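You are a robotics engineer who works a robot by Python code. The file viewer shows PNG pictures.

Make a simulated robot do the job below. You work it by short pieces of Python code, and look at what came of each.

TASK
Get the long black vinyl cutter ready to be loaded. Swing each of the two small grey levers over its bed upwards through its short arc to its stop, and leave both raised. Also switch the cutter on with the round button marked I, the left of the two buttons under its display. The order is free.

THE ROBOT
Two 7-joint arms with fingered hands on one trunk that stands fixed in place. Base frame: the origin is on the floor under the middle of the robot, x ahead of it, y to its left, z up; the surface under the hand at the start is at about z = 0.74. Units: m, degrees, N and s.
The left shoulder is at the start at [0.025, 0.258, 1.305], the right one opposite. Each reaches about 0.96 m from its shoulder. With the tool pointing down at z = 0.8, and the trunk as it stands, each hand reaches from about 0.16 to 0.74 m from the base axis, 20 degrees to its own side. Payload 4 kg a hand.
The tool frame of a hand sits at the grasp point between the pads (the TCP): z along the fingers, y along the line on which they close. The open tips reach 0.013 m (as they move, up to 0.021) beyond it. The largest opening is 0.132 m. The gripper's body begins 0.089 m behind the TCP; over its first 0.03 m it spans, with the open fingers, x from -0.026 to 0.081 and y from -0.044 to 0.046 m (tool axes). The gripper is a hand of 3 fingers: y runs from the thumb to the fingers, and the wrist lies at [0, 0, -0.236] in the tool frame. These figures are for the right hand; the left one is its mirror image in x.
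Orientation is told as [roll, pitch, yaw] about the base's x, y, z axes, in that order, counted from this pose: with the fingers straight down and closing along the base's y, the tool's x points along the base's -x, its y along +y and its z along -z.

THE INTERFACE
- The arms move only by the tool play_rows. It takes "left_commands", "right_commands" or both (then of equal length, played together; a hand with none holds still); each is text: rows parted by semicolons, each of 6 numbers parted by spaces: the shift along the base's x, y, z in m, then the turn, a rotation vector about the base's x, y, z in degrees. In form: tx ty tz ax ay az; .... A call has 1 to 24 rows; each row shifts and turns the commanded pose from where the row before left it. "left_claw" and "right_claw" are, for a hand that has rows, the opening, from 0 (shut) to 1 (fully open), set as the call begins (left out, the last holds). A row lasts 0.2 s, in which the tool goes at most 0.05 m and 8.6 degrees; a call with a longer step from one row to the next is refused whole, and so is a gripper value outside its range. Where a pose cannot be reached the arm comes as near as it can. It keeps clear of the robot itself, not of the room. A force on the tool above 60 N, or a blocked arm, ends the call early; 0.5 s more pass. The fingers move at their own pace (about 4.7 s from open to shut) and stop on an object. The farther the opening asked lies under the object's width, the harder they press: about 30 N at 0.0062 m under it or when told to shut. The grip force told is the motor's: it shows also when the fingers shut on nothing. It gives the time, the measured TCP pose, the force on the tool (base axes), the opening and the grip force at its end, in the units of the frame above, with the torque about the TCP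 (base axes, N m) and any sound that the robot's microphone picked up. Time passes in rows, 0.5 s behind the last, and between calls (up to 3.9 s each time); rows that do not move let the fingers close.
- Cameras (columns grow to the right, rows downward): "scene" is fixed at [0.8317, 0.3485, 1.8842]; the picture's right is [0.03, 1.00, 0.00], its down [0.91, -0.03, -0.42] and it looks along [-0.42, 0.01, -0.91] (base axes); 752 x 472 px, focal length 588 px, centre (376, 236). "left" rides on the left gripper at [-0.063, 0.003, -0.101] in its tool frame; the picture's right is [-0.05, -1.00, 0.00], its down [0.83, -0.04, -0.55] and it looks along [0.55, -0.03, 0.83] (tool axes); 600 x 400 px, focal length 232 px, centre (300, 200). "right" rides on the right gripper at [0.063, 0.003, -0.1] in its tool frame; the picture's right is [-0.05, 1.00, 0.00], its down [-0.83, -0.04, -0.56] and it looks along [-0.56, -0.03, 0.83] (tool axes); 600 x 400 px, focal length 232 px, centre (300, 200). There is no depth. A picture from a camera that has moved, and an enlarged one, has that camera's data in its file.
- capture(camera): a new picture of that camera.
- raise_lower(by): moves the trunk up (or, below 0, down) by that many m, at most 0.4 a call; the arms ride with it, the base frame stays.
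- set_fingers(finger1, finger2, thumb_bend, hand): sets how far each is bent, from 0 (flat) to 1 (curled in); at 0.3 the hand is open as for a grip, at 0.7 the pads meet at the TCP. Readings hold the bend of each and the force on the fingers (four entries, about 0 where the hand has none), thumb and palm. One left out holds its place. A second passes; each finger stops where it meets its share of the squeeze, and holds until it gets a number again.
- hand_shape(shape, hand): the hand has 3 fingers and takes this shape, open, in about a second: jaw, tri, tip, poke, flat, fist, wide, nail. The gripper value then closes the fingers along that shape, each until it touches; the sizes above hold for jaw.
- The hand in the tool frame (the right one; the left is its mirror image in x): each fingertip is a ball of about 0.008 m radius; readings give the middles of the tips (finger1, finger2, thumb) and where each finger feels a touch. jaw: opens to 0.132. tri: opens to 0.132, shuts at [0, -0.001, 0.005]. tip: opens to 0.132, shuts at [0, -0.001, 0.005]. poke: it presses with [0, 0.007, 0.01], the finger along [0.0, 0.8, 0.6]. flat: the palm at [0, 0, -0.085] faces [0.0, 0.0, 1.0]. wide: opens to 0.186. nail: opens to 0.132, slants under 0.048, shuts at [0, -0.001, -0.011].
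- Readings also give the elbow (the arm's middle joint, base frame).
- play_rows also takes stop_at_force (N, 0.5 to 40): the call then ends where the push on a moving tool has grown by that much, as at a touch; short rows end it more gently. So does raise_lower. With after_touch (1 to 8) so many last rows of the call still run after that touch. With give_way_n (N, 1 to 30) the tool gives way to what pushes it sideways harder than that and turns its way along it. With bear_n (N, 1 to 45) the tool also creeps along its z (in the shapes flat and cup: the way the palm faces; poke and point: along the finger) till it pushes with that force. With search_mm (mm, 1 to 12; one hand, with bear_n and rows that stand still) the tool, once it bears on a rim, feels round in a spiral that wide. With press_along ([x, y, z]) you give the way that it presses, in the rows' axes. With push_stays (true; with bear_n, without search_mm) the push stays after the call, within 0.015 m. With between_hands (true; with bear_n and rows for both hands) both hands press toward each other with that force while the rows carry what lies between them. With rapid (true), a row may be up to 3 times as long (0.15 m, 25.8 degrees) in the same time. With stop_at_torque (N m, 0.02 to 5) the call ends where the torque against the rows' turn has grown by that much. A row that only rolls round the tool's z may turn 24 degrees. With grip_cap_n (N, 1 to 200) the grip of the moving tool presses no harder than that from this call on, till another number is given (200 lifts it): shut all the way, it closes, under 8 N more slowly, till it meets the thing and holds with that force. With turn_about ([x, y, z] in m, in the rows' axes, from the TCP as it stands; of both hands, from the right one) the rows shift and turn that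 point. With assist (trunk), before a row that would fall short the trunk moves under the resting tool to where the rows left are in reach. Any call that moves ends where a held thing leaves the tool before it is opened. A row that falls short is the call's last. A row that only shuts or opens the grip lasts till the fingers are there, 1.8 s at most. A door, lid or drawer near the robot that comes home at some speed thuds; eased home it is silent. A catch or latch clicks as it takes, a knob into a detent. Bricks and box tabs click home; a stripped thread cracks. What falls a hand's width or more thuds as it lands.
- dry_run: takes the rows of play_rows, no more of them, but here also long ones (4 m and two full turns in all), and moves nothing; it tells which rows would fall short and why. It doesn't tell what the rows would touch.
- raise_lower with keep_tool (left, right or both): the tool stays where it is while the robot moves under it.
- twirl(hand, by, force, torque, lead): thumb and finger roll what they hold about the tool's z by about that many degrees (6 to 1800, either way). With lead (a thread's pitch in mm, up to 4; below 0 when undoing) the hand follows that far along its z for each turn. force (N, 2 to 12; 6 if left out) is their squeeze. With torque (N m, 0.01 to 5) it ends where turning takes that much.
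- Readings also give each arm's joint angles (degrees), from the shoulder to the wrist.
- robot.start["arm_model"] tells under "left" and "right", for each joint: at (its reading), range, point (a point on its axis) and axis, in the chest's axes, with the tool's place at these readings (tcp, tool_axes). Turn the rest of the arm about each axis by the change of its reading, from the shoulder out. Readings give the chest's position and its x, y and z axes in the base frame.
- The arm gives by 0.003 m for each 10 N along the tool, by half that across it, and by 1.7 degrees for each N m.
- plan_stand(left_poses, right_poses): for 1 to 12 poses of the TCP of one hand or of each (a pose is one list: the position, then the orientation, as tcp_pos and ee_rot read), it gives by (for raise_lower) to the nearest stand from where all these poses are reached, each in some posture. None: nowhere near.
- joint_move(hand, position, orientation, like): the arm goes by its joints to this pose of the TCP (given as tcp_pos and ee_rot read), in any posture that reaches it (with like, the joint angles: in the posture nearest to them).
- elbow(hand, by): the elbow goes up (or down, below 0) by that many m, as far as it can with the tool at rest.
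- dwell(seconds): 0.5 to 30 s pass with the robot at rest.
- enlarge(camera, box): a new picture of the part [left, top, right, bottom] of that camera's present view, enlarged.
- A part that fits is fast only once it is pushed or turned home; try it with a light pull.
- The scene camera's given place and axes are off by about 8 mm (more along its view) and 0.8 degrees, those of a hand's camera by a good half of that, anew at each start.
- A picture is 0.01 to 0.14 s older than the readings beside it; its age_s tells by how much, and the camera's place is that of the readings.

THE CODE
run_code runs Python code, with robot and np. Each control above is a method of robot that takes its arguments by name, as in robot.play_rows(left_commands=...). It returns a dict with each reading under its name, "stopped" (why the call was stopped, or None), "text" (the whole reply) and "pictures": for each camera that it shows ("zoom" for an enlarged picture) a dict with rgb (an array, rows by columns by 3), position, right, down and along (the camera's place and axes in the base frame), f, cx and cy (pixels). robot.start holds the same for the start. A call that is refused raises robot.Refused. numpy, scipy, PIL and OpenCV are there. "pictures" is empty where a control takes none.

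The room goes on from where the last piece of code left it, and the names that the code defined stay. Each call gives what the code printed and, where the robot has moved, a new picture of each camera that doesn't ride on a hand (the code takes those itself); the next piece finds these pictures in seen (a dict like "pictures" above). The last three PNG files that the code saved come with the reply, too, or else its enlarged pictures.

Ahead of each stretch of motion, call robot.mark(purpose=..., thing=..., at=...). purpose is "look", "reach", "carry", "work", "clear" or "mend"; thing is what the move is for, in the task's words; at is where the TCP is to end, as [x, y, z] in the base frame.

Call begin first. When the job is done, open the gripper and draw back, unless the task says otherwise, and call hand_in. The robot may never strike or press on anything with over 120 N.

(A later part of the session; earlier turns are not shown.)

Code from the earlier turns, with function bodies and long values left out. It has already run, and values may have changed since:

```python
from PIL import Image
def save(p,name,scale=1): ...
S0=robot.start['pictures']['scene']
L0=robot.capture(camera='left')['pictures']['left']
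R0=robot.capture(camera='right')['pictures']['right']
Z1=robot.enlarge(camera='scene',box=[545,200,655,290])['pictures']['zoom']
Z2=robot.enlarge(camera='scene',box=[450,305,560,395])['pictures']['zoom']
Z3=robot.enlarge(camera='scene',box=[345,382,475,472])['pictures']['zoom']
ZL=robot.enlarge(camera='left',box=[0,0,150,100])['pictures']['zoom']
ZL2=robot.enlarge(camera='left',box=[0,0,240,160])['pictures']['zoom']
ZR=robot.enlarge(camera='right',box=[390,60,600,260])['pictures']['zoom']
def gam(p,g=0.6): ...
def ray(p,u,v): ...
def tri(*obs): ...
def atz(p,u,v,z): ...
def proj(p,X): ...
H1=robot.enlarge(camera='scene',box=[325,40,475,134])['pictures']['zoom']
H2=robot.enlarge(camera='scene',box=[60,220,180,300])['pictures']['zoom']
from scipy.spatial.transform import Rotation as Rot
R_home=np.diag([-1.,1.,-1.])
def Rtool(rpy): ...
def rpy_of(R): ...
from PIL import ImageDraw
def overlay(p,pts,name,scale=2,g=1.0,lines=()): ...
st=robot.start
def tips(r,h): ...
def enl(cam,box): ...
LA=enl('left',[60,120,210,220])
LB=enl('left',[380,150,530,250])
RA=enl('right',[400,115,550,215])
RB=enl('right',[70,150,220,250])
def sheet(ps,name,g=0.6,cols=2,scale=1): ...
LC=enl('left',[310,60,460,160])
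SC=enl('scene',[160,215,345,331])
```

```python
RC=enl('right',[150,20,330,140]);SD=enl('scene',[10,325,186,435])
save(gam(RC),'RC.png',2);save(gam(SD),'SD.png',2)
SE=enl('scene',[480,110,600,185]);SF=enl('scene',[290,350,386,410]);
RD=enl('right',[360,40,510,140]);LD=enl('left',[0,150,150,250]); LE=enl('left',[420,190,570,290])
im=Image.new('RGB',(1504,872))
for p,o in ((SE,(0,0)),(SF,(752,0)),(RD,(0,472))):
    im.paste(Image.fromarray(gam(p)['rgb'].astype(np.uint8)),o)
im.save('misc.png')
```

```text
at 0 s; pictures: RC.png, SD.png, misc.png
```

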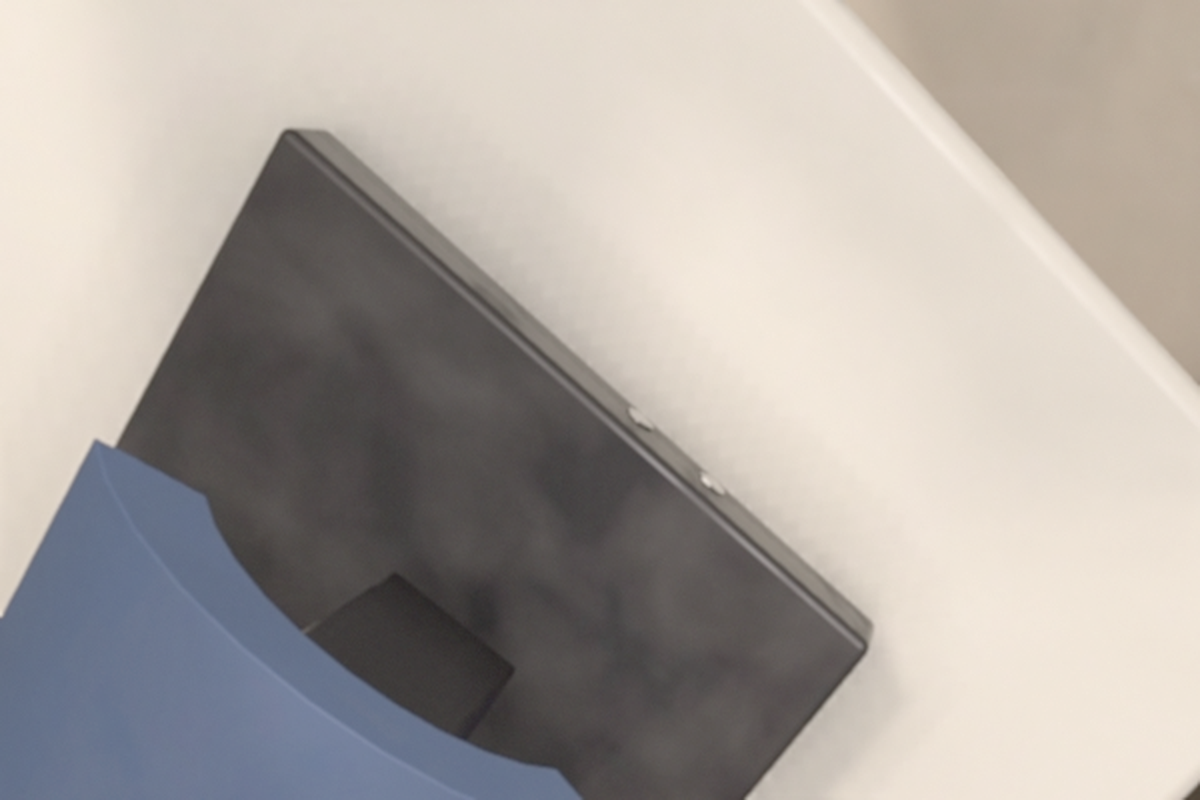

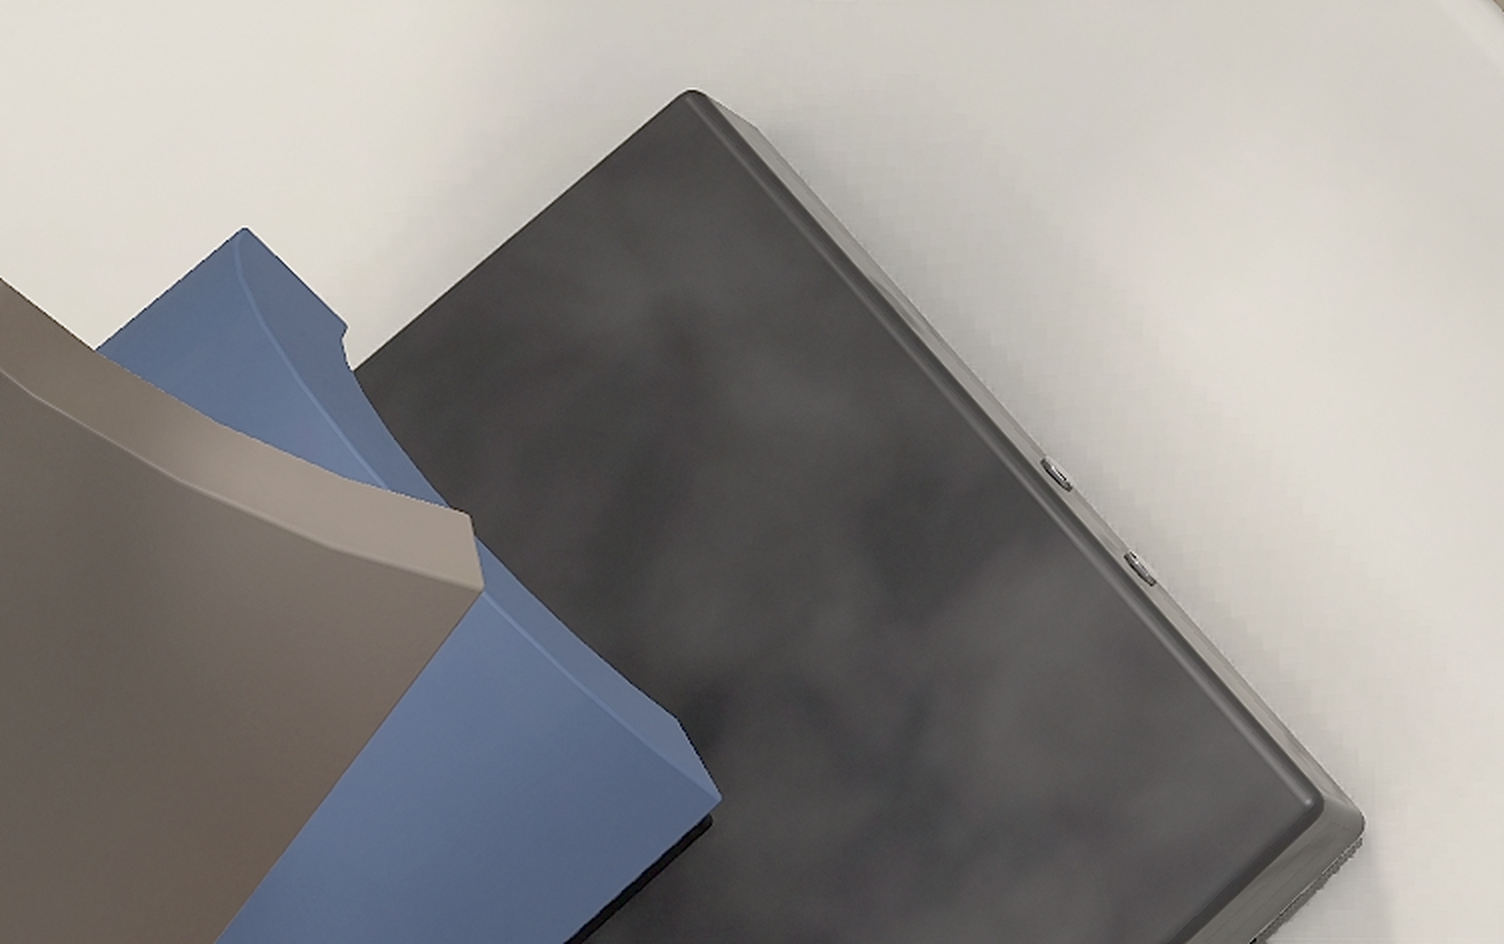

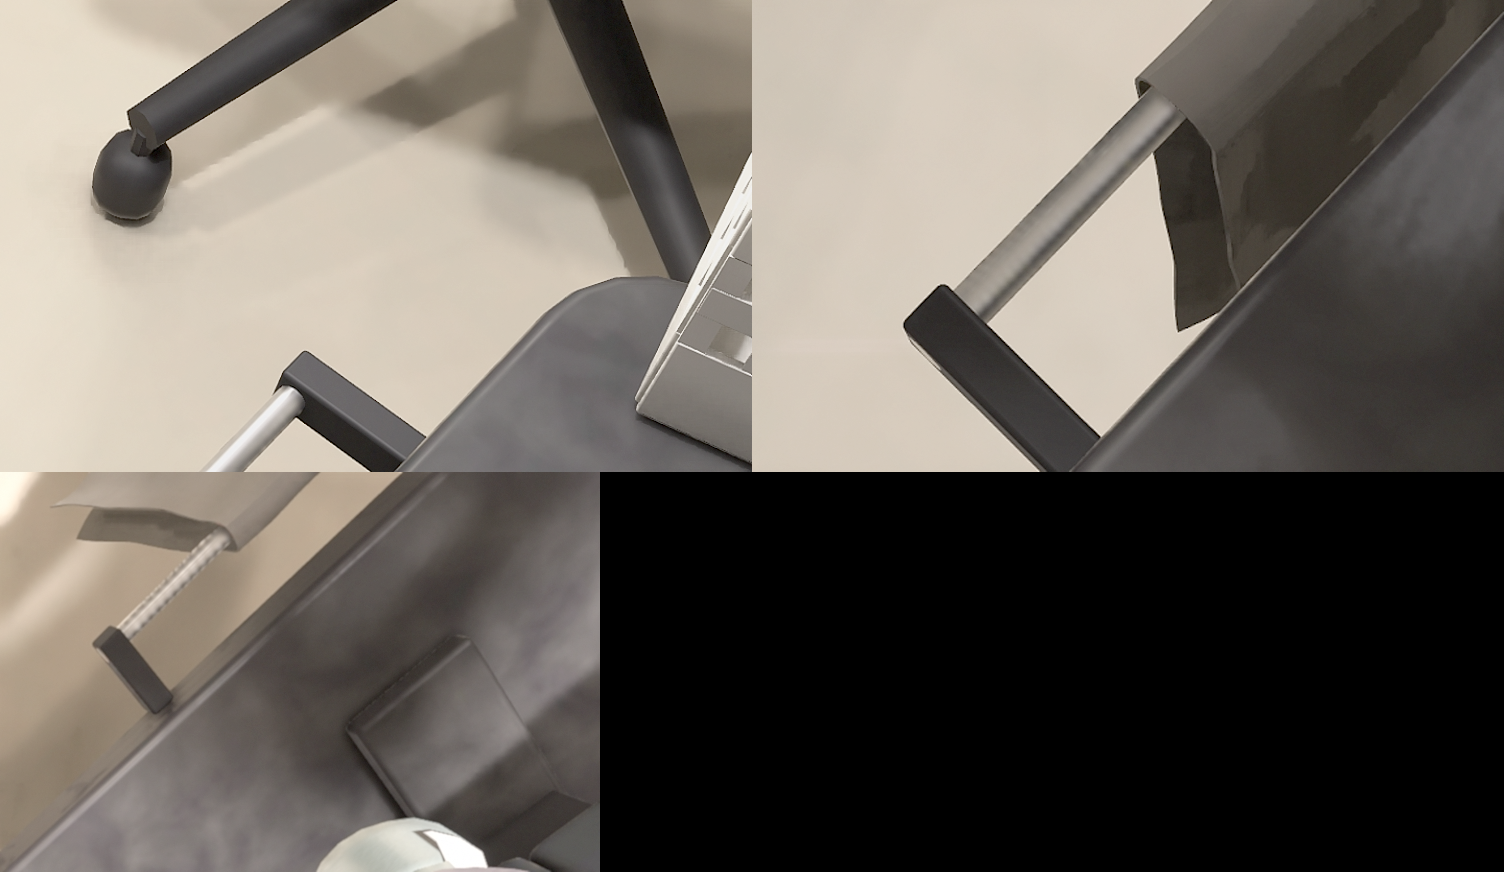

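```python
from scipy.optimize import least_squares
CI={'scene':0,'left':1,'right':2}
def corr(p,c,par):
    q=par[6*CI[c]:6*CI[c]+6]
    B=np.array([p['right'],p['down'],p['along']]).T
    B2=B@Rot.from_rotvec(np.radians(q[3:])).as_matrix()
    r=dict(p);r['position']=p['position']+B@q[:3];r['right'],r['down'],r['along']=B2.T
    return r
OBS=[] # name,cam,pic,u,v,sigma(px)
def ob(n,c,p,u,v,s=2,sc=1): OBS.append((n,c,p,u/sc,v/sc,s))
KN={}
for h in('left','right'):
    for i,t in enumerate(tips(st,h)): KN[h+str(i)]=t
ob('left0','scene',H1,1287,776,3,2);ob('left2','scene',H1,177,730,3,2)
ob('right0','scene',H2,1175,568,5,2);ob('right1','scene',H2,1145,785,5,2)
ob('left0','left',LA,270,142,8);ob('left1','left',LA,345,308,8);ob('left2','left',LB,253,162,8)
ob('right0','right',RA,238,125,8);ob('right1','right',RA,172,298,8);ob('right2','right',RB,300,142,8)
# joint discs
ob('d1','scene',H1,1286,725,2,2);ob('d1','left',LA,136,145,3)
ob('d2','scene',H1,1226,574,2,2);ob('d2','left',L0,91,417,1.5,2)
ob('d3','scene',H1,202,686,2,2);ob('d3','left',LB,347,178,3)
ob('d4','scene',H1,300,535,2,2);ob('d4','left',L0,975,497,1.5,2)
for i,(a,b) in enumerate((((1219,457),(272,392)),((1123,547),(344,329)),((1002,580),(427,310)),((262,571),(903,356)),((177,485),(941,424)))):
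    ob(f's{i}','scene',SC,*a,1,2);ob(f's{i}','left',LC,*b,1,2)
ob('A_tip','scene',Z1,222,131,3);ob('A_tip','left',ZL,372,235,3,2)
ob('footL','scene',Z1,203,66,3);ob('footL','left',ZL2,655,546,2,2)
ob('brL','scene',SE,305,353,2);ob('brL','left',LA,463,154,2)
ob('caster','scene',SE,132,176,3);ob('caster','left',LA,433,217,2)
ob('p1','scene',SD,692,96,2,2);ob('p1','right',RC,289,134,1.5,2)
ob('p2','scene',SD,1316,803,2,2);ob('p2','right',RC,864,648,1.5,2)
ob('b1','scene',SD,245,229,1.5,2);ob('b1','right',RC,98,440,1.5,2)
ob('b2','scene',SD,347,326,1.5,2);ob('b2','right',RC,206,495,1.5,2)
ob('b3','scene',SD,678,718,1.5,2);ob('b3','right',RC,557,768,1.5,2)
ob('sc1','scene',SD,1058,473,1.5,2);ob('sc1','right',RC,642,417,1.5,2)
ob('sc2','scene',SD,1141,568,1.5,2);ob('sc2','right',RC,713,482,1.5,2)
ob('tan','scene',SD,484,587,2,2);ob('tan','right',R0,478,372,1,2)
ob('brR','scene',SF,905-752,325,2);ob('brR','right',RD,95,643-472,2)
ob('footR1','scene',Z3,383,17,3);ob('footR1','right',RD,466,638-472,3)
ob('footR2','scene',Z3,257,154,3);ob('footR2','right',RD,351,729-472,3)
EXTRA=[]
def same_z(names,s): EXTRA.append(lambda P:[(P[n][2]-P[names[0]][2])/s for n in names[1:]])
same_z(['s0','s1','s2','s3','s4'],0.002);same_z(['footL','footR1','footR2'],0.002);same_z(['brL','brR'],0.002);same_z(['p1','p2'],0.001)
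PRI=np.array([.006,.006,.012,.6,.6,.6]+[.004,.004,.008,.4,.4,.4]*2)
def BA(verbose=True):
    global PAR,PTS
    names=sorted({o[0] for o in OBS if o[0] not in KN})
    X0=[tri(*[(o[2],o[3],o[4]) for o in OBS if o[0]==n])[0] for n in names]
    def un(x):
        P=dict(KN);P.update({n:x[18+3*i:21+3*i] for i,n in enumerate(names)});return P
    def f(x):
        P=un(x);r=[]
        for n,c,p,u,v,s in OBS: r+=list((proj(corr(p,c,x),P[n])-[u,v])/s)
        r+=list(x[:18]/PRI)
        for e in EXTRA: r+=list(e(P))
        return np.array(r)
    sol=least_squares(f,np.r_[np.zeros(18),np.ravel(X0)],x_scale='jac',loss='soft_l1',f_scale=2)
    PAR=sol.x[:18];PTS=un(sol.x)
    sd=np.sqrt(np.diag(np.linalg.inv(sol.jac.T@sol.jac)))
    print(PAR.reshape(3,6));print(sd[:18].reshape(3,6),'cost',sol.cost)
    if verbose:
        for i,n in enumerate(names): print(n,PTS[n],sd[18+3*i:21+3*i])
    for i,o in enumerate(OBS):
        r=sol.fun[2*i:2*i+2]
        if np.linalg.norm(r)>1.5: print('res',o[0],o[1],r*o[5])
BA()
def C(p,c): return corr(p,c,PAR)
```

```text
[[ 0.0033 -0.0034  0.0081  0.7848  0.4817 -0.1583]
 [ 0.004   0.002   0.0112 -0.0574 -0.0267  0.4422]
 [ 0.0038  0.0054  0.0092 -0.1554  0.144   0.0029]]
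[[0.0028 0.0031 0.0017 0.2282 0.1942 0.1204]
 [0.0009 0.0006 0.0009 0.2354 0.2203 0.1516]
 [0.0009 0.0008 0.0008 0.2482 0.2292 0.2038]] cost 23.070867090482878
A_tip [0.3868 0.7065 0.9854] [0.0014 0.002  0.0025]
b1 [ 0.5565 -0.1905  0.9097] [0.0019 0.0032 0.0048]
b2 [ 0.5725 -0.1747  0.8952] [0.0019 0.003  0.0046]
b3 [ 0.6498 -0.0967  0.8962] [0.0018 0.0022 0.0036]
brL [0.0963 0.7446 0.7117] [0.0034 0.0029 0.0045]
brR [0.5977 0.2403 0.7113] [0.0021 0.0016 0.0043]
caster [0.199  0.6124 0.9843] [0.0035 0.0026 0.0049]
d1 [0.3494 0.4752 1.2541] [0.0009 0.001  0.0014]
d2 [0.3501 0.4635 1.286 ] [0.001  0.0009 0.0011]
d3 [0.3387 0.3338 1.2534] [0.001  0.0007 0.0015]
d4 [0.3395 0.3473 1.2845] [0.0011 0.0007 0.0013]
footL [0.24   0.7977 0.75  ] [0.0027 0.0029 0.0041]
footR1 [0.6002 0.4371 0.7507] [0.002  0.0018 0.0042]
footR2 [0.6468 0.3888 0.7497] [0.002  0.0017 0.0042]
p1 [ 0.4915 -0.1737  0.7741] [0.0025 0.0034 0.0053]
p2 [ 0.6502 -0.0155  0.7742] [0.0022 0.0023 0.0052]
s0 [0.1592 0.1935 0.2613] [0.0053 0.0033 0.0096]
s1 [0.1932 0.1594 0.2614] [0.0052 0.0033 0.0097]
s2 [0.2047 0.1163 0.2615] [0.0052 0.0034 0.0097]
s3 [ 0.1929 -0.1491  0.2613] [0.0055 0.0045 0.0096]
s4 [ 0.1585 -0.1831  0.261 ] [0.0057 0.0048 0.0097]
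sc1 [ 0.5751 -0.0853  0.7587] [0.0023 0.0028 0.0056]
sc2 [ 0.5964 -0.0644  0.7586] [0.0022 0.0026 0.0053]
tan [ 0.661  -0.0481  1.0764] [0.0013 0.0015 0.0025]
res caster scene [  2.3009 -14.1461]
res caster left [ 1.6676 -7.1531]
at 0 s; pictures: none, as the robot has not moved
```

```python
OBS[:]=[o for o in OBS if o[0]!='caster']
EXTRA.append(lambda P:[(P['s0'][1]+P['s4'][1])/0.003,(P['s1'][1]+P['s3'][1])/0.003,(P['s0'][0]-P['s4'][0])/0.001])
BA()
d=PTS['brL']-PTS['brR'];print('table dir',np.degrees(np.arctan2(d[1],d[0])))
d=PTS['footL']-PTS['footR1'];print('feet dir',np.degrees(np.arctan2(d[1],d[0])))
z1,z2,z3=C(Z1,'scene'),C(Z2,'scene'),C(Z3,'scene')
# rod: lines
for z in (0.96,0.975,0.99):
    a=atz(z1,650,40,z);b=atz(z3,625,312,z);d=a-b;print(z,a,b,np.degrees(np.arctan2(d[1],d[0])))
print('bed corner',tri((C(S0,'scene'),1217/2,375/2),(C(ZL2,'left'),210/2,523/2)))
print('bed corner R',tri((z3,376,175),(C(ZR,'right'),860/2,338/2)))
print('grit corner',tri((z1,356,272),(C(ZL,'left'),203/2,17/2)))
for n,p,pts in (('A',z1,[(222,131),(238,112),(205,147),(432,270),(470,298)]),('B',z2,[(233,122),(250,103),(217,141),(447,295),(488,326)])):
    for q in pts: print(n,q,atz(p,*q,PTS['A_tip'][2]))
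```

```text
[[ 0.0052 -0.004   0.0079  0.7371  0.344  -0.1699]
 [ 0.0039  0.0019  0.0113 -0.1527  0.0216  0.4105]
 [ 0.004   0.0054  0.0091 -0.2114  0.0688 -0.1047]]
[[0.0017 0.0031 0.0017 0.2273 0.1154 0.1066]
 [0.0008 0.0006 0.0009 0.2297 0.1889 0.1251]
 [0.0009 0.0008 0.0008 0.2465 0.2058 0.1675]] cost 11.370858625766504
A_tip [0.3862 0.7064 0.9847] [0.0014 0.0019 0.0023]
b1 [ 0.5571 -0.1918  0.9095] [0.0018 0.0029 0.0047]
b2 [ 0.5731 -0.1759  0.8951] [0.0018 0.0027 0.0046]
b3 [ 0.6504 -0.0977  0.8961] [0.0017 0.0019 0.0035]
brL [0.0962 0.7434 0.7111] [0.0033 0.0024 0.0045]
brR [0.598  0.2394 0.7106] [0.0021 0.0012 0.0042]
d1 [0.3492 0.4753 1.2539] [0.0009 0.0009 0.0013]
d2 [0.3499 0.4637 1.2859] [0.001  0.0009 0.0011]
d3 [0.3387 0.3338 1.2534] [0.001  0.0007 0.0015]
d4 [0.3396 0.3474 1.2846] [0.0011 0.0007 0.0013]
footL [0.2394 0.7971 0.7488] [0.0027 0.0027 0.004 ]
footR1 [0.6003 0.4365 0.7495] [0.002  0.0015 0.004 ]
footR2 [0.647  0.3882 0.7485] [0.002  0.0015 0.0041]
p1 [ 0.4921 -0.1752  0.7737] [0.0025 0.003  0.0053]
p2 [ 0.6508 -0.0166  0.7738] [0.0021 0.002  0.0051]
s0 [0.1552 0.1901 0.2497] [0.0051 0.0014 0.0088]
s1 [0.1896 0.1558 0.2497] [0.0049 0.0013 0.0089]
s2 [0.2011 0.1123 0.2498] [0.0049 0.0013 0.0089]
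s3 [ 0.1896 -0.1554  0.25  ] [0.0052 0.0016 0.0089]
s4 [ 0.155  -0.1896  0.2499] [0.0052 0.0017 0.0089]
sc1 [ 0.5758 -0.0866  0.7583] [0.0022 0.0024 0.0056]
sc2 [ 0.597  -0.0656  0.7582] [0.0022 0.0022 0.0053]
tan [ 0.6615 -0.0486  1.0764] [0.0012 0.0014 0.0025]
table dir 134.88304249406633
feet dir 135.0267654288244
0.96 [0.3442 0.8677 0.96  ] [0.7269 0.4844 0.96  ] 134.95774634152886
0.975 [0.352  0.8593 0.975 ] [0.7285 0.4823 0.975 ] 134.95774634152886
0.99 [0.3599 0.8509 0.99  ] [0.7301 0.4801 0.99  ] 134.95774634152886
bed corner (array([0.2866, 0.8101, 0.936 ]), [0.0005, 0.0005])
bed corner R (array([0.6818, 0.4189, 0.935 ]), [0.002, 0.002])
grit corner (array([0.4147, 0.763 , 0.9327]), [0.0002, 0.0002])
A (222, 131) [0.3863 0.7064 0.9847]
A (238, 112) [0.3795 0.7129 0.9847]
A (205, 147) [0.3919 0.6999 0.9847]
A (432, 270) [0.4375 0.7647 0.9847]
A (470, 298) [0.4476 0.7747 0.9847]
B (233, 122) [0.5623 0.5284 0.9847]
B (250, 103) [0.5566 0.5341 0.9847]
B (217, 141) [0.568  0.523  0.9847]
B (447, 295) [0.6162 0.5853 0.9847]
B (488, 326) [0.6256 0.596  0.9847]
at 0 s; pictures: none, as the robot has not moved
```

```python
U=np.array([1,1,0])/2**.5;W=np.array([-1,1,0])/2**.5;ZZ=np.array([0,0,1.])
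M=np.array([U,W,ZZ])
def cf(X): return M@np.array(X)
def bf(u,w,z): return M.T@np.array([u,w,z])
def atw(p,u,v,w):
    o,d=ray(p,u,v);return cf(o+d*(w-o@W)/(d@W))
SG=enl('scene',[595,120,752,218]);SH=enl('scene',[355,378,505,472])
SA=enl('scene',[555,215,633,264]);SB=enl('scene',[462,320,540,376])
save(gam(SG),'SG.png',2);save(gam(SH),'SH.png',2);save(gam(SA,0.9),'SA.png',2)
```

```text
at 0 s; pictures: SG.png, SH.png, SA.png
```

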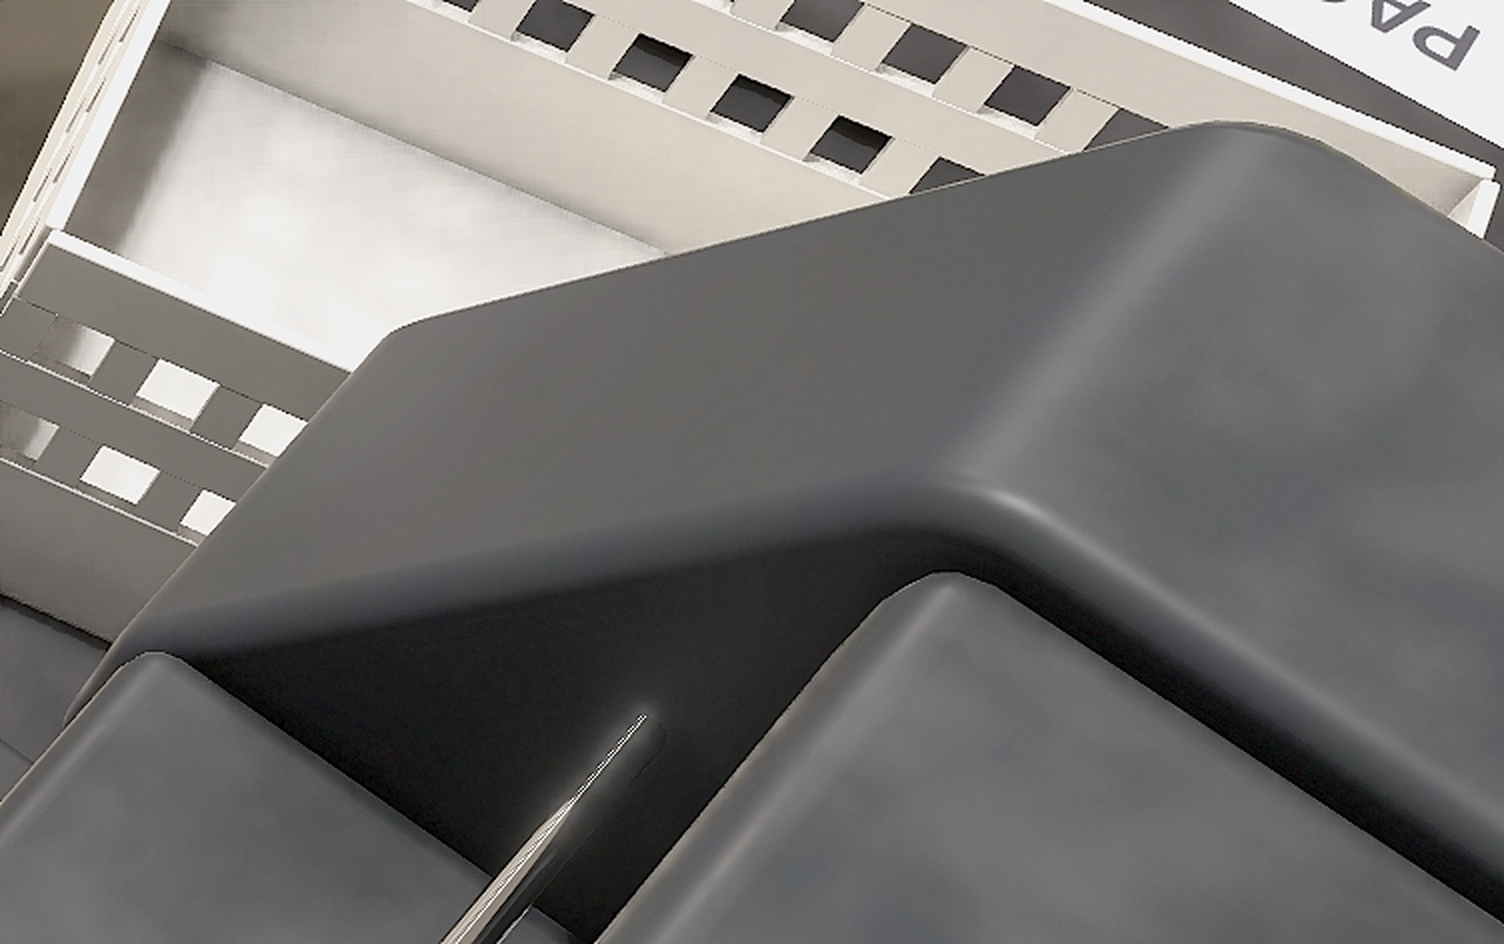

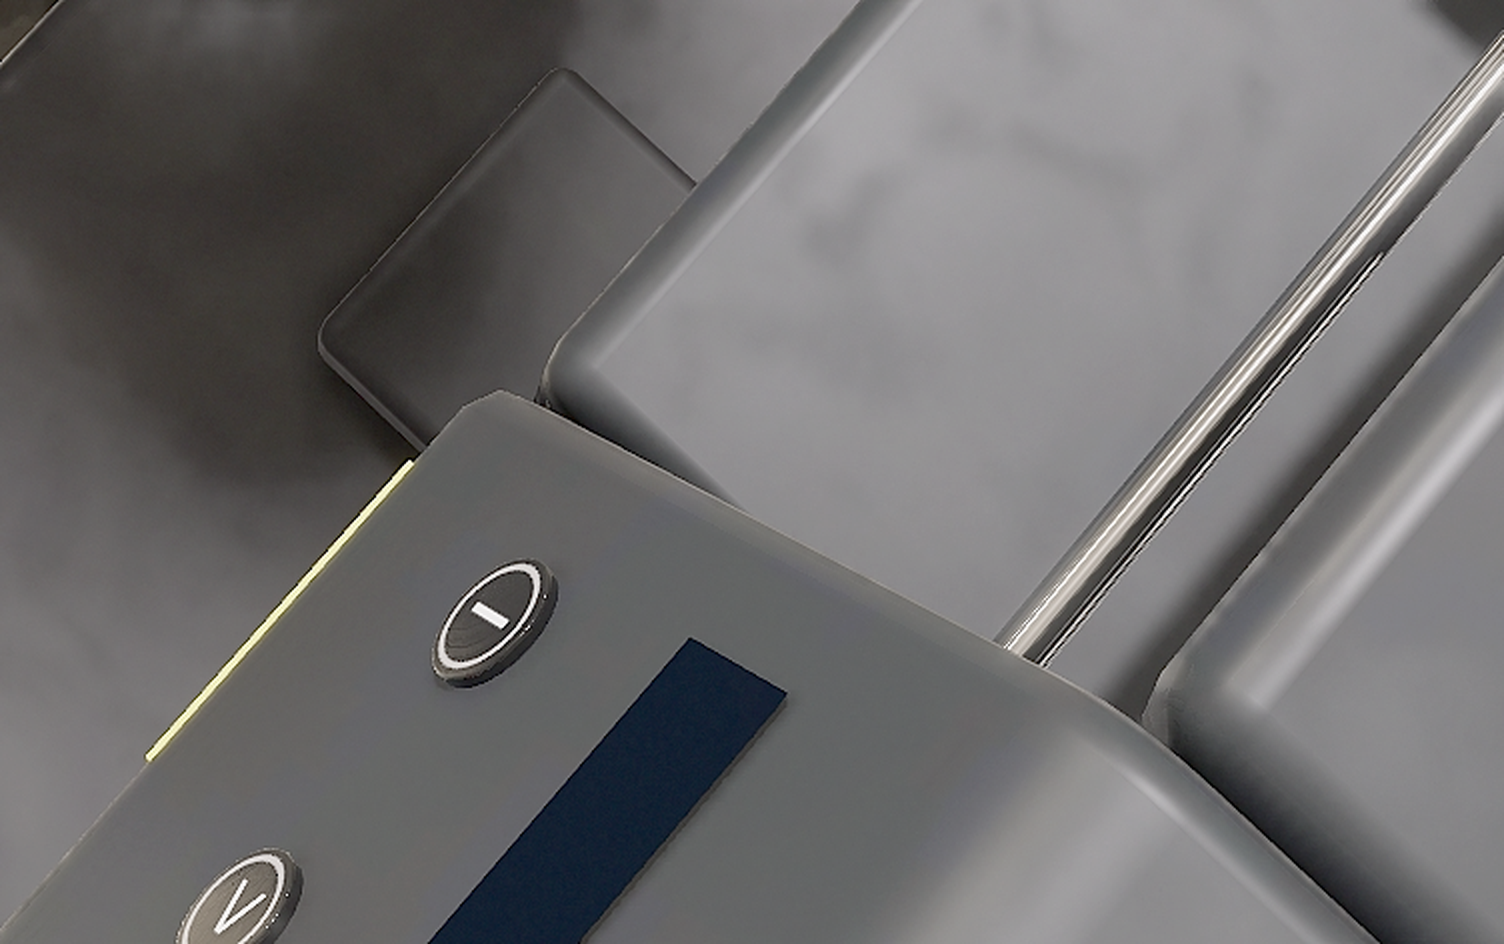

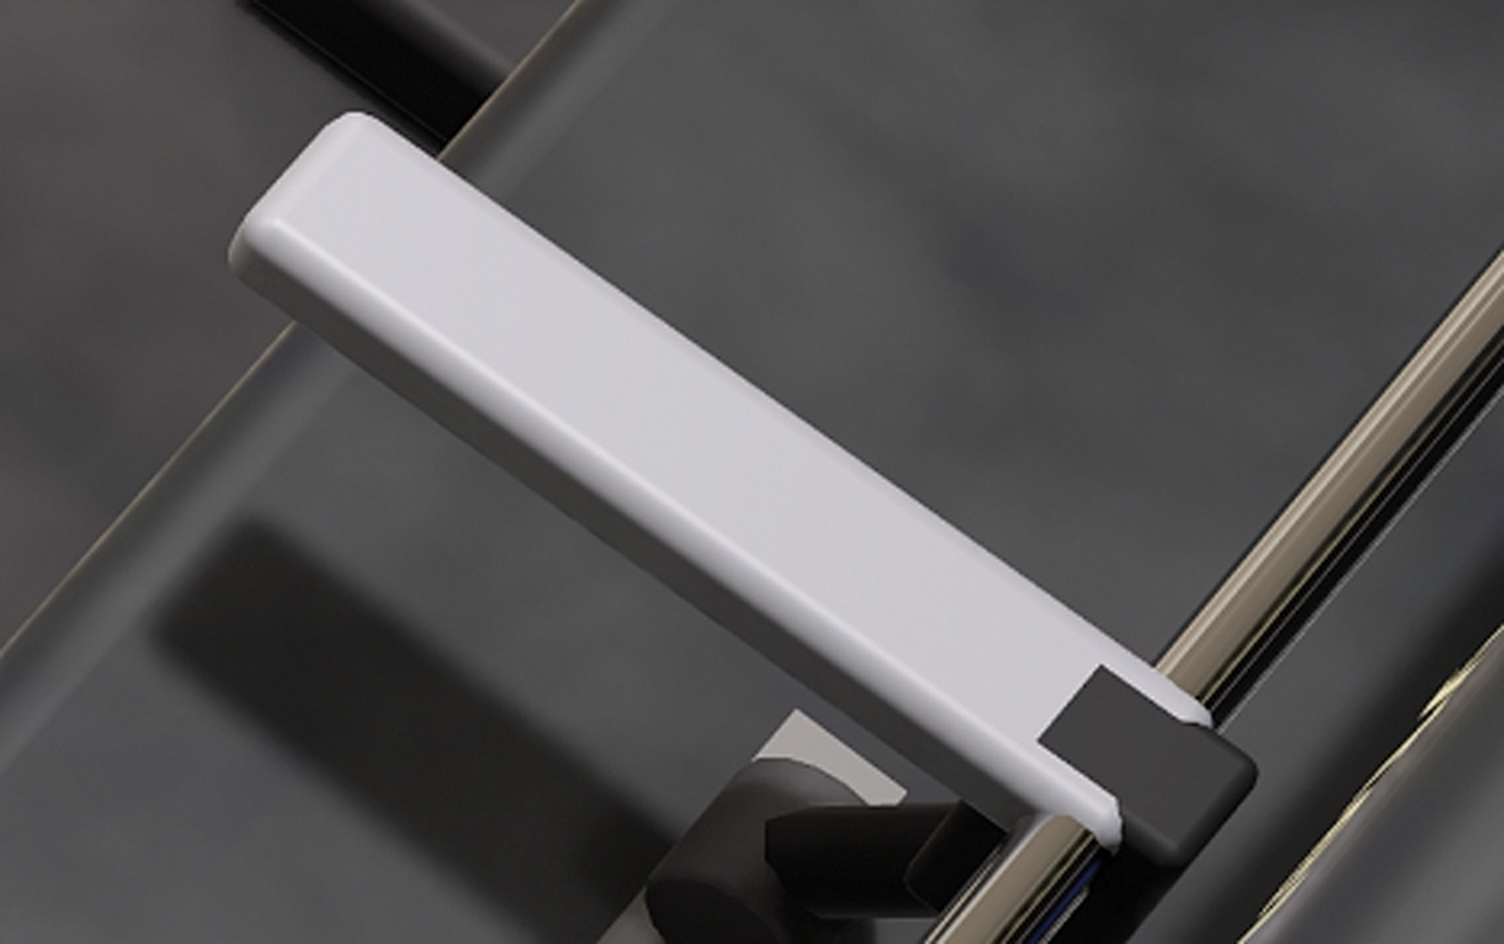

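```python
sg,sh,sa,zl,zl2=C(SG,'scene'),C(SH,'scene'),C(SA,'scene'),C(ZL,'left'),C(ZL2,'left')
zb=0.9335
print('bed left end',cf(atz(sg,300/2,740/2,zb-0.002)),cf(atz(sg,480/2,864/2,zb-0.002)))
wl=cf(atz(sg,480/2,864/2,zb-0.002))[1]+0.002
for n,q in dict(rod=(650,730),s1=(230,655),s2=(860,540),top=(1400,850),cover=(950,575),cover2=(1400,858)).items(): print(n,atw(sg,q[0]/2,q[1]/2,wl))
a=atw(sg,420/2,322/2,wl+.09);b=atw(sg,1180/2,127/2,wl+.09);print(a,b,np.degrees(np.arctan2(b[2]-a[2],b[0]-a[0])))
# lever far top edge
a=atw(sa,380/2,120/2,0.2264+.009);b=atw(sa,1200/2,703/2,0.2264+.009);print('lever',a,b,np.degrees(np.arctan2(b[2]-a[2],b[0]-a[0])))
a=atw(sa,245/2,285/2,0.2264-.009);b=atw(sa,1000/2,830/2,0.2264-.009);print('lever low',a,b,np.degrees(np.arctan2(b[2]-a[2],b[0]-a[0])))
print('rod at lever',atw(sa,1050/2,835/2,0.2264-.01))
print('roller',atw(sa,695/2,920/2,0.2264-.01))
for z in (0.95,0.96,0.97,0.98): print('button',cf(atz(sh,489/2,616/2,z)),cf(atz(sh,237/2,908/2,z)),np.linalg.norm(atz(sh,540/2,562/2,z)-atz(sh,437/2,675/2,z)))
print('panel front',cf(atz(sh,440/2,432/2,0.925)),cf(atz(sg,250/2,482/2,0.925)),'bed front',cf(atz(sh,750/2,122/2,0.93)))
print('panel top',cf(atz(sh,1050/2,780/2,1.06)))
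print('left housing corner',tri((sg,395/2,330/2),(zl2,165/2,738/2)))
```

```text
bed left end [0.8107 0.3785 0.9315] [0.8507 0.3789 0.9315]
rod [0.8573 0.3809 0.9889]
s1 [0.7906 0.3809 0.9374]
s2 [0.8619 0.3809 1.0599]
top [0.9567 0.3809 1.0696]
cover [0.8764 0.3809 1.0649]
cover2 [0.9577 0.3809 1.0681]
[0.776  0.4709 0.9389] [0.8585 0.4709 1.084 ] 60.38290609591215
lever [0.7738 0.2354 0.9874] [0.8579 0.2354 0.9901] 1.8478735799614985
lever low [0.7741 0.2174 0.9814] [0.8522 0.2174 0.9837] 1.6985522217017948
rod at lever [0.8554 0.2164 0.9895]
roller [0.8379 0.2164 0.9426]
button [ 0.7958 -0.2225  0.95  ] [ 0.7961 -0.2781  0.95  ] 0.022535626979213776
button [ 0.7962 -0.2237  0.96  ] [ 0.7965 -0.2787  0.96  ] 0.02229297501599494
button [ 0.7967 -0.2249  0.97  ] [ 0.7969 -0.2793  0.97  ] 0.02205032305277614
button [ 0.7971 -0.2261  0.98  ] [ 0.7973 -0.2799  0.98  ] 0.021807671089557192
panel front [ 0.771  -0.2044  0.925 ] [0.771  0.4269 0.925 ] bed front [ 0.7754 -0.1364  0.93  ]
panel top [ 0.8674 -0.2006  1.06  ]
left housing corner (array([0.2041, 0.8877, 0.9186]), [0.0002, 0.0002])
at 0 s; pictures: none, as the robot has not moved
```

```python
wA,wB=0.227,-0.0235
robot.mark(purpose='reach',thing='left grey lever',at=[float(v) for v in bf(0.72,wA,0.965)])
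r=robot.hand_shape(shape='poke',hand='left')
print(r['text'])
H3=enl('scene',[325,30,475,124]);L1=robot.capture(camera='left')['pictures']['left']
overlay(C(H3,'scene'),tips(r,'left'),'H3.png',g=0.7);overlay(C(L1,'left'),tips(r,'left'),'L1.png',g=0.7)
```

```text
clock: 1.6
left_tcp_pos: [0.3299, 0.4044, 1.2381]
left_ee_rot: [0.0, 0.1, 0.1]
left_ft_force: [0.0, -0.1, 0.5]
left_wrist_torque: [0.0, -0.01, 0.03]
left_gripper_width: 0.0
left_grasp_force: 0.0
left_shape: poke
left_bend: [0.73, 0.73, 1.0]
left_finger forces: [0.0, 0.0, 0.0, 0.0, 0.0, 0.1]
left_fingertips: [[-0.0119, 0.0147, -0.0179], [0.0117, 0.0146, -0.0176], [0.0001, 0.0253, -0.0134]]
left_joint angles: [40.2, 93.1, -11.7, 117.2, -75.2, 111.6, -61.2]
left_elbow: [0.0424, 0.6007, 1.3322]
right_tcp_pos: [0.5644, 0.0354, 1.2455]
right_ee_rot: [-0.1, 0.1, 0.0]
right_ft_force: [0.6, 0.4, -0.3]
right_wrist_torque: [0.01, -0.01, -0.02]
right_gripper_width: 0.1318
right_grasp_force: 0.1
right_shape: jaw
right_bend: [0.3, 0.3, 0.3]
right_finger forces: [0.0, 0.0, 0.0, 0.1, 0.0, 0.0]
right_fingertips: [[0.0121, 0.0743, 0.0053], [-0.012, 0.0738, 0.0047], [0.0002, -0.0748, 0.0045]]
right_joint angles: [101.0, 7.8, -74.0, 78.0, 94.8, -108.4, -17.9]
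right_elbow: [0.3612, -0.2744, 1.3625]
trunk travel left (down, up): [-0.332, 0.13]
chest position: [-0.0114, 0.0026, 1.3049]
chest axes: [[0.9989, -0.0001, -0.0477], [0.0, 1.0, -0.002], [0.0477, 0.002, 0.9989]]
at 2 s; pictures: scene, H3.png, L1.png
```

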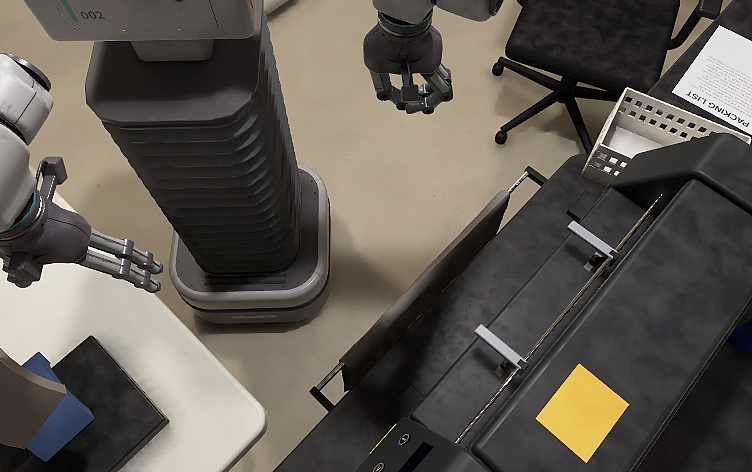

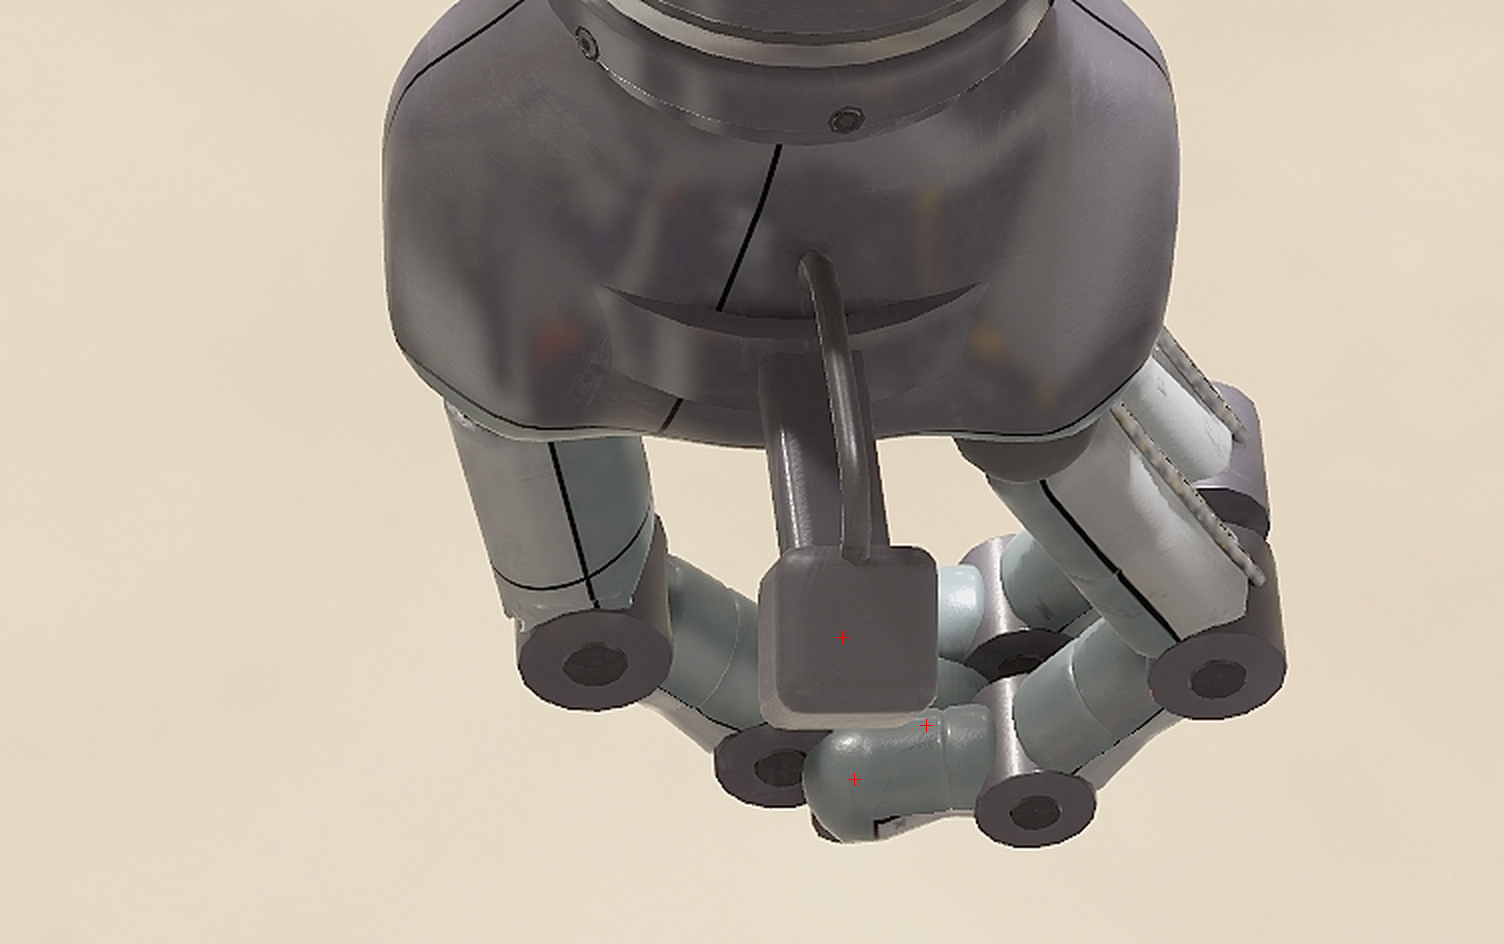

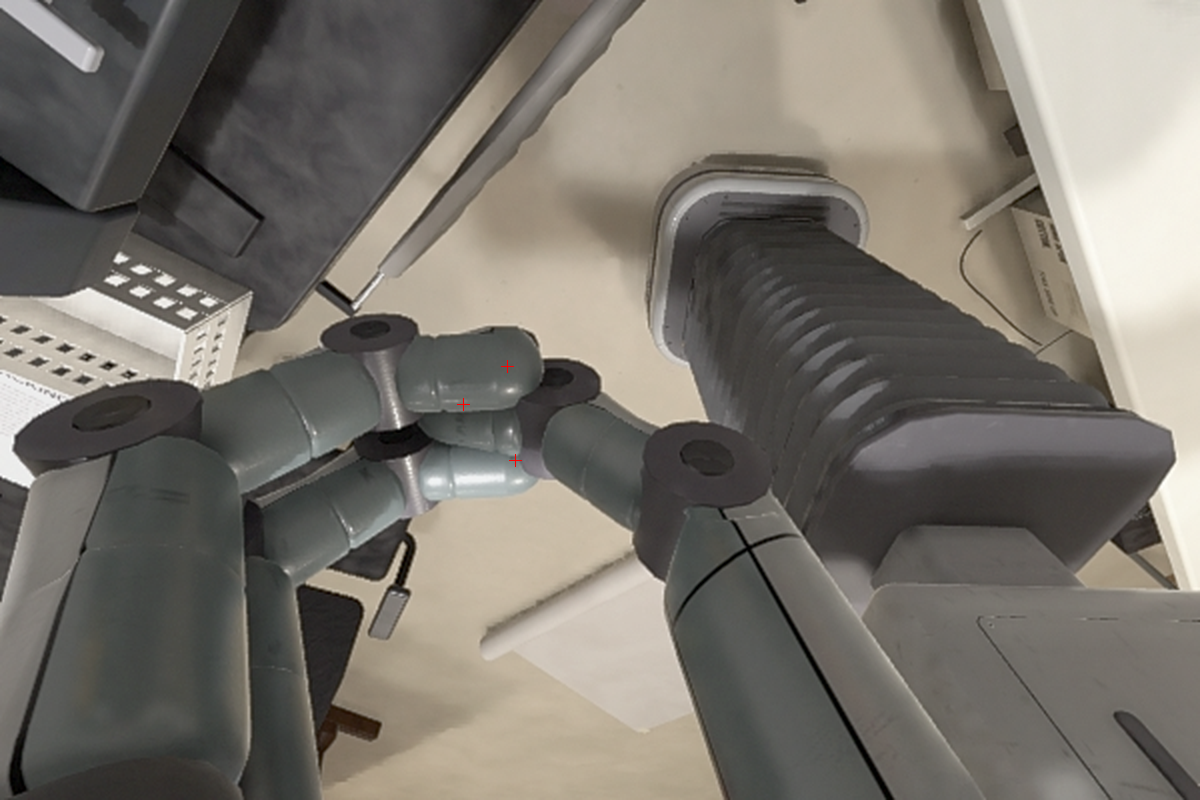

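```python
r=robot.dwell(seconds=0.5)
def show(r):
    print('stopped',r['stopped'],'t',r['clock'])
    for k in ('left_tcp_pos','left_ee_rot','left_ft_force','left_wrist_torque','left_bend','left_finger forces','left_fingertips','left_joint angles','left_elbow'): print(k,r[k])
    print('tips cf',[cf(t) for t in tips(r,'left')])
    for l in r['text'].split('\n'):
        if l.split(':')[0] not in st: print('>>',l)
show(r)
L1=robot.capture(camera='left')['pictures']['left'];overlay(C(L1,'left'),tips(r,'left'),'L1.png',g=0.7)
```

```text
stopped None t 2.1
left_tcp_pos [0.3299, 0.4044, 1.2381]
left_ee_rot [0.0, 0.1, 0.1]
left_ft_force [-0.4, -0.1, 0.7]
left_wrist_torque [0.05, -0.03, 0.0]
left_bend [0.73, 0.73, 1.0]
left_finger forces [0.0, 0.0, 0.1, 0.0, 0.0, 0.0]
left_fingertips [[-0.0129, 0.0164, -0.0194], [0.0119, 0.0161, -0.0202], [-0.0003, 0.0247, -0.0172]]
left_joint angles [40.2, 93.2, -11.7, 117.2, -75.2, 111.5, -61.2]
left_elbow [0.0424, 0.6007, 1.3322]
tips cf [array([0.54  , 0.0552, 1.2575]), array([0.5222, 0.0725, 1.2583]), array([0.5369, 0.0699, 1.2553])]
>> left_mean force: [0.18, 0.02, -0.22]
>> right_mean force: [0.0, 0.1, 0.04]
at 2 s; pictures: scene, L1.png
```

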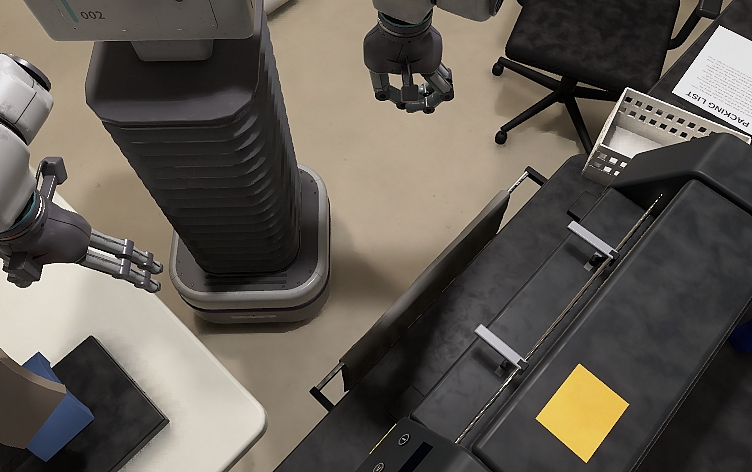

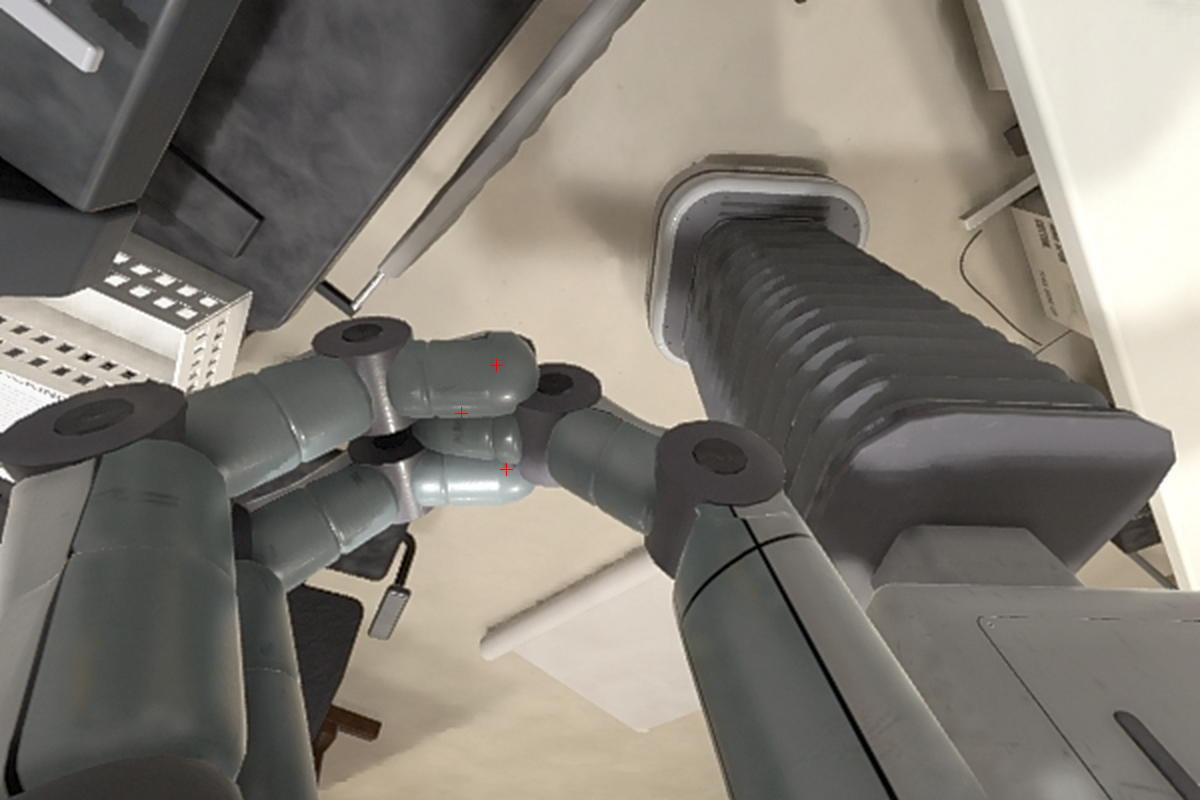

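```python
r=robot.set_fingers(thumb_bend=0.52,hand='left');show(r)
L1=robot.capture(camera='left')['pictures']['left'];overlay(C(L1,'left'),tips(r,'left'),'L1.png',g=0.7)
H3=enl('scene',[325,30,475,124]);overlay(C(H3,'scene'),tips(r,'left'),'H3.png',g=0.7)
def Rwork(tilt,yaw=0):
    t=np.radians(tilt);z=U*np.cos(t)-ZZ*np.sin(t);y=U*np.sin(t)+ZZ*np.cos(t)
    return Rot.from_euler('z',yaw,degrees=True).as_matrix()@np.array([np.cross(y,z),y,z]).T
def fmt(rows): return '; '.join(' '.join(f'{v:.5f}' for v in row) for row in rows)
def rows_of(poses):
    return [np.r_[b[0]-a[0],Rot.from_matrix(b[1]@a[1].T).as_rotvec(degrees=True)] for a,b in zip(poses[:-1],poses[1:])]
TH=np.array(r['left_fingertips'][2])
def pose_tip(u,w,z,R): return (bf(u,w,z)-R@TH,R)
cur=(np.array(r['left_tcp_pos']),Rtool(r['left_ee_rot']))
R30=Rwork(30)
P=[cur,pose_tip(.73,wA,.96,R30),pose_tip(.785,wA,.96,R30),pose_tip(.80,wA,1.04,R30),pose_tip(.73,wA,1.0,R30),pose_tip(.73,wB,.96,R30),pose_tip(.785,wB,.96,R30),pose_tip(.80,wB,1.04,R30),pose_tip(.73,wB,1.0,R30),pose_tip(.74,-.225,1.0,R30),pose_tip(.795,-.225,.972,R30)]
print(robot.dry_run(left_commands=fmt(rows_of(P)))['text'])
```

```text
stopped None t 4.2
left_tcp_pos [0.3288, 0.4027, 1.2402]
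left_ee_rot [0.0, 0.1, 0.1]
left_ft_force [0.0, 0.5, -1.2]
left_wrist_torque [0.0, 0.0, 0.01]
left_bend [0.76, 0.76, 0.92]
left_finger forces [0.1, 0.1, 0.0, 0.0, 0.0, 0.0]
left_fingertips [[-0.012, 0.0121, -0.0233], [0.012, 0.0112, -0.0229], [-0.0002, 0.0206, -0.022]]
left_joint angles [40.1, 92.9, -11.3, 117.5, -75.0, 111.9, -60.8]
left_elbow [0.0441, 0.5965, 1.33]
tips cf [array([0.5343, 0.0523, 1.2635]), array([0.5167, 0.0686, 1.2631]), array([0.532 , 0.0667, 1.2622])]
>> left_mean force: [-0.03, 0.0, 0.13]
>> right_mean force: [-0.06, -0.25, -0.07]
left hand would fall short: row 1, 5, 6, 7 (row 1: joint 2, 5 at its end (1 is at the shoulder); short by 0.012 m and 3.0 degrees; another posture of the arm reaches the last pose; with assist the robot looks for a place from which the rows are in reach)
left fingertips at the last pose, as now bent (base frame): [[0.725, 0.392, 0.965], [0.708, 0.409, 0.965], [0.72, 0.404, 0.971]]
at 4 s; pictures: scene, L1.png, H3.png
```

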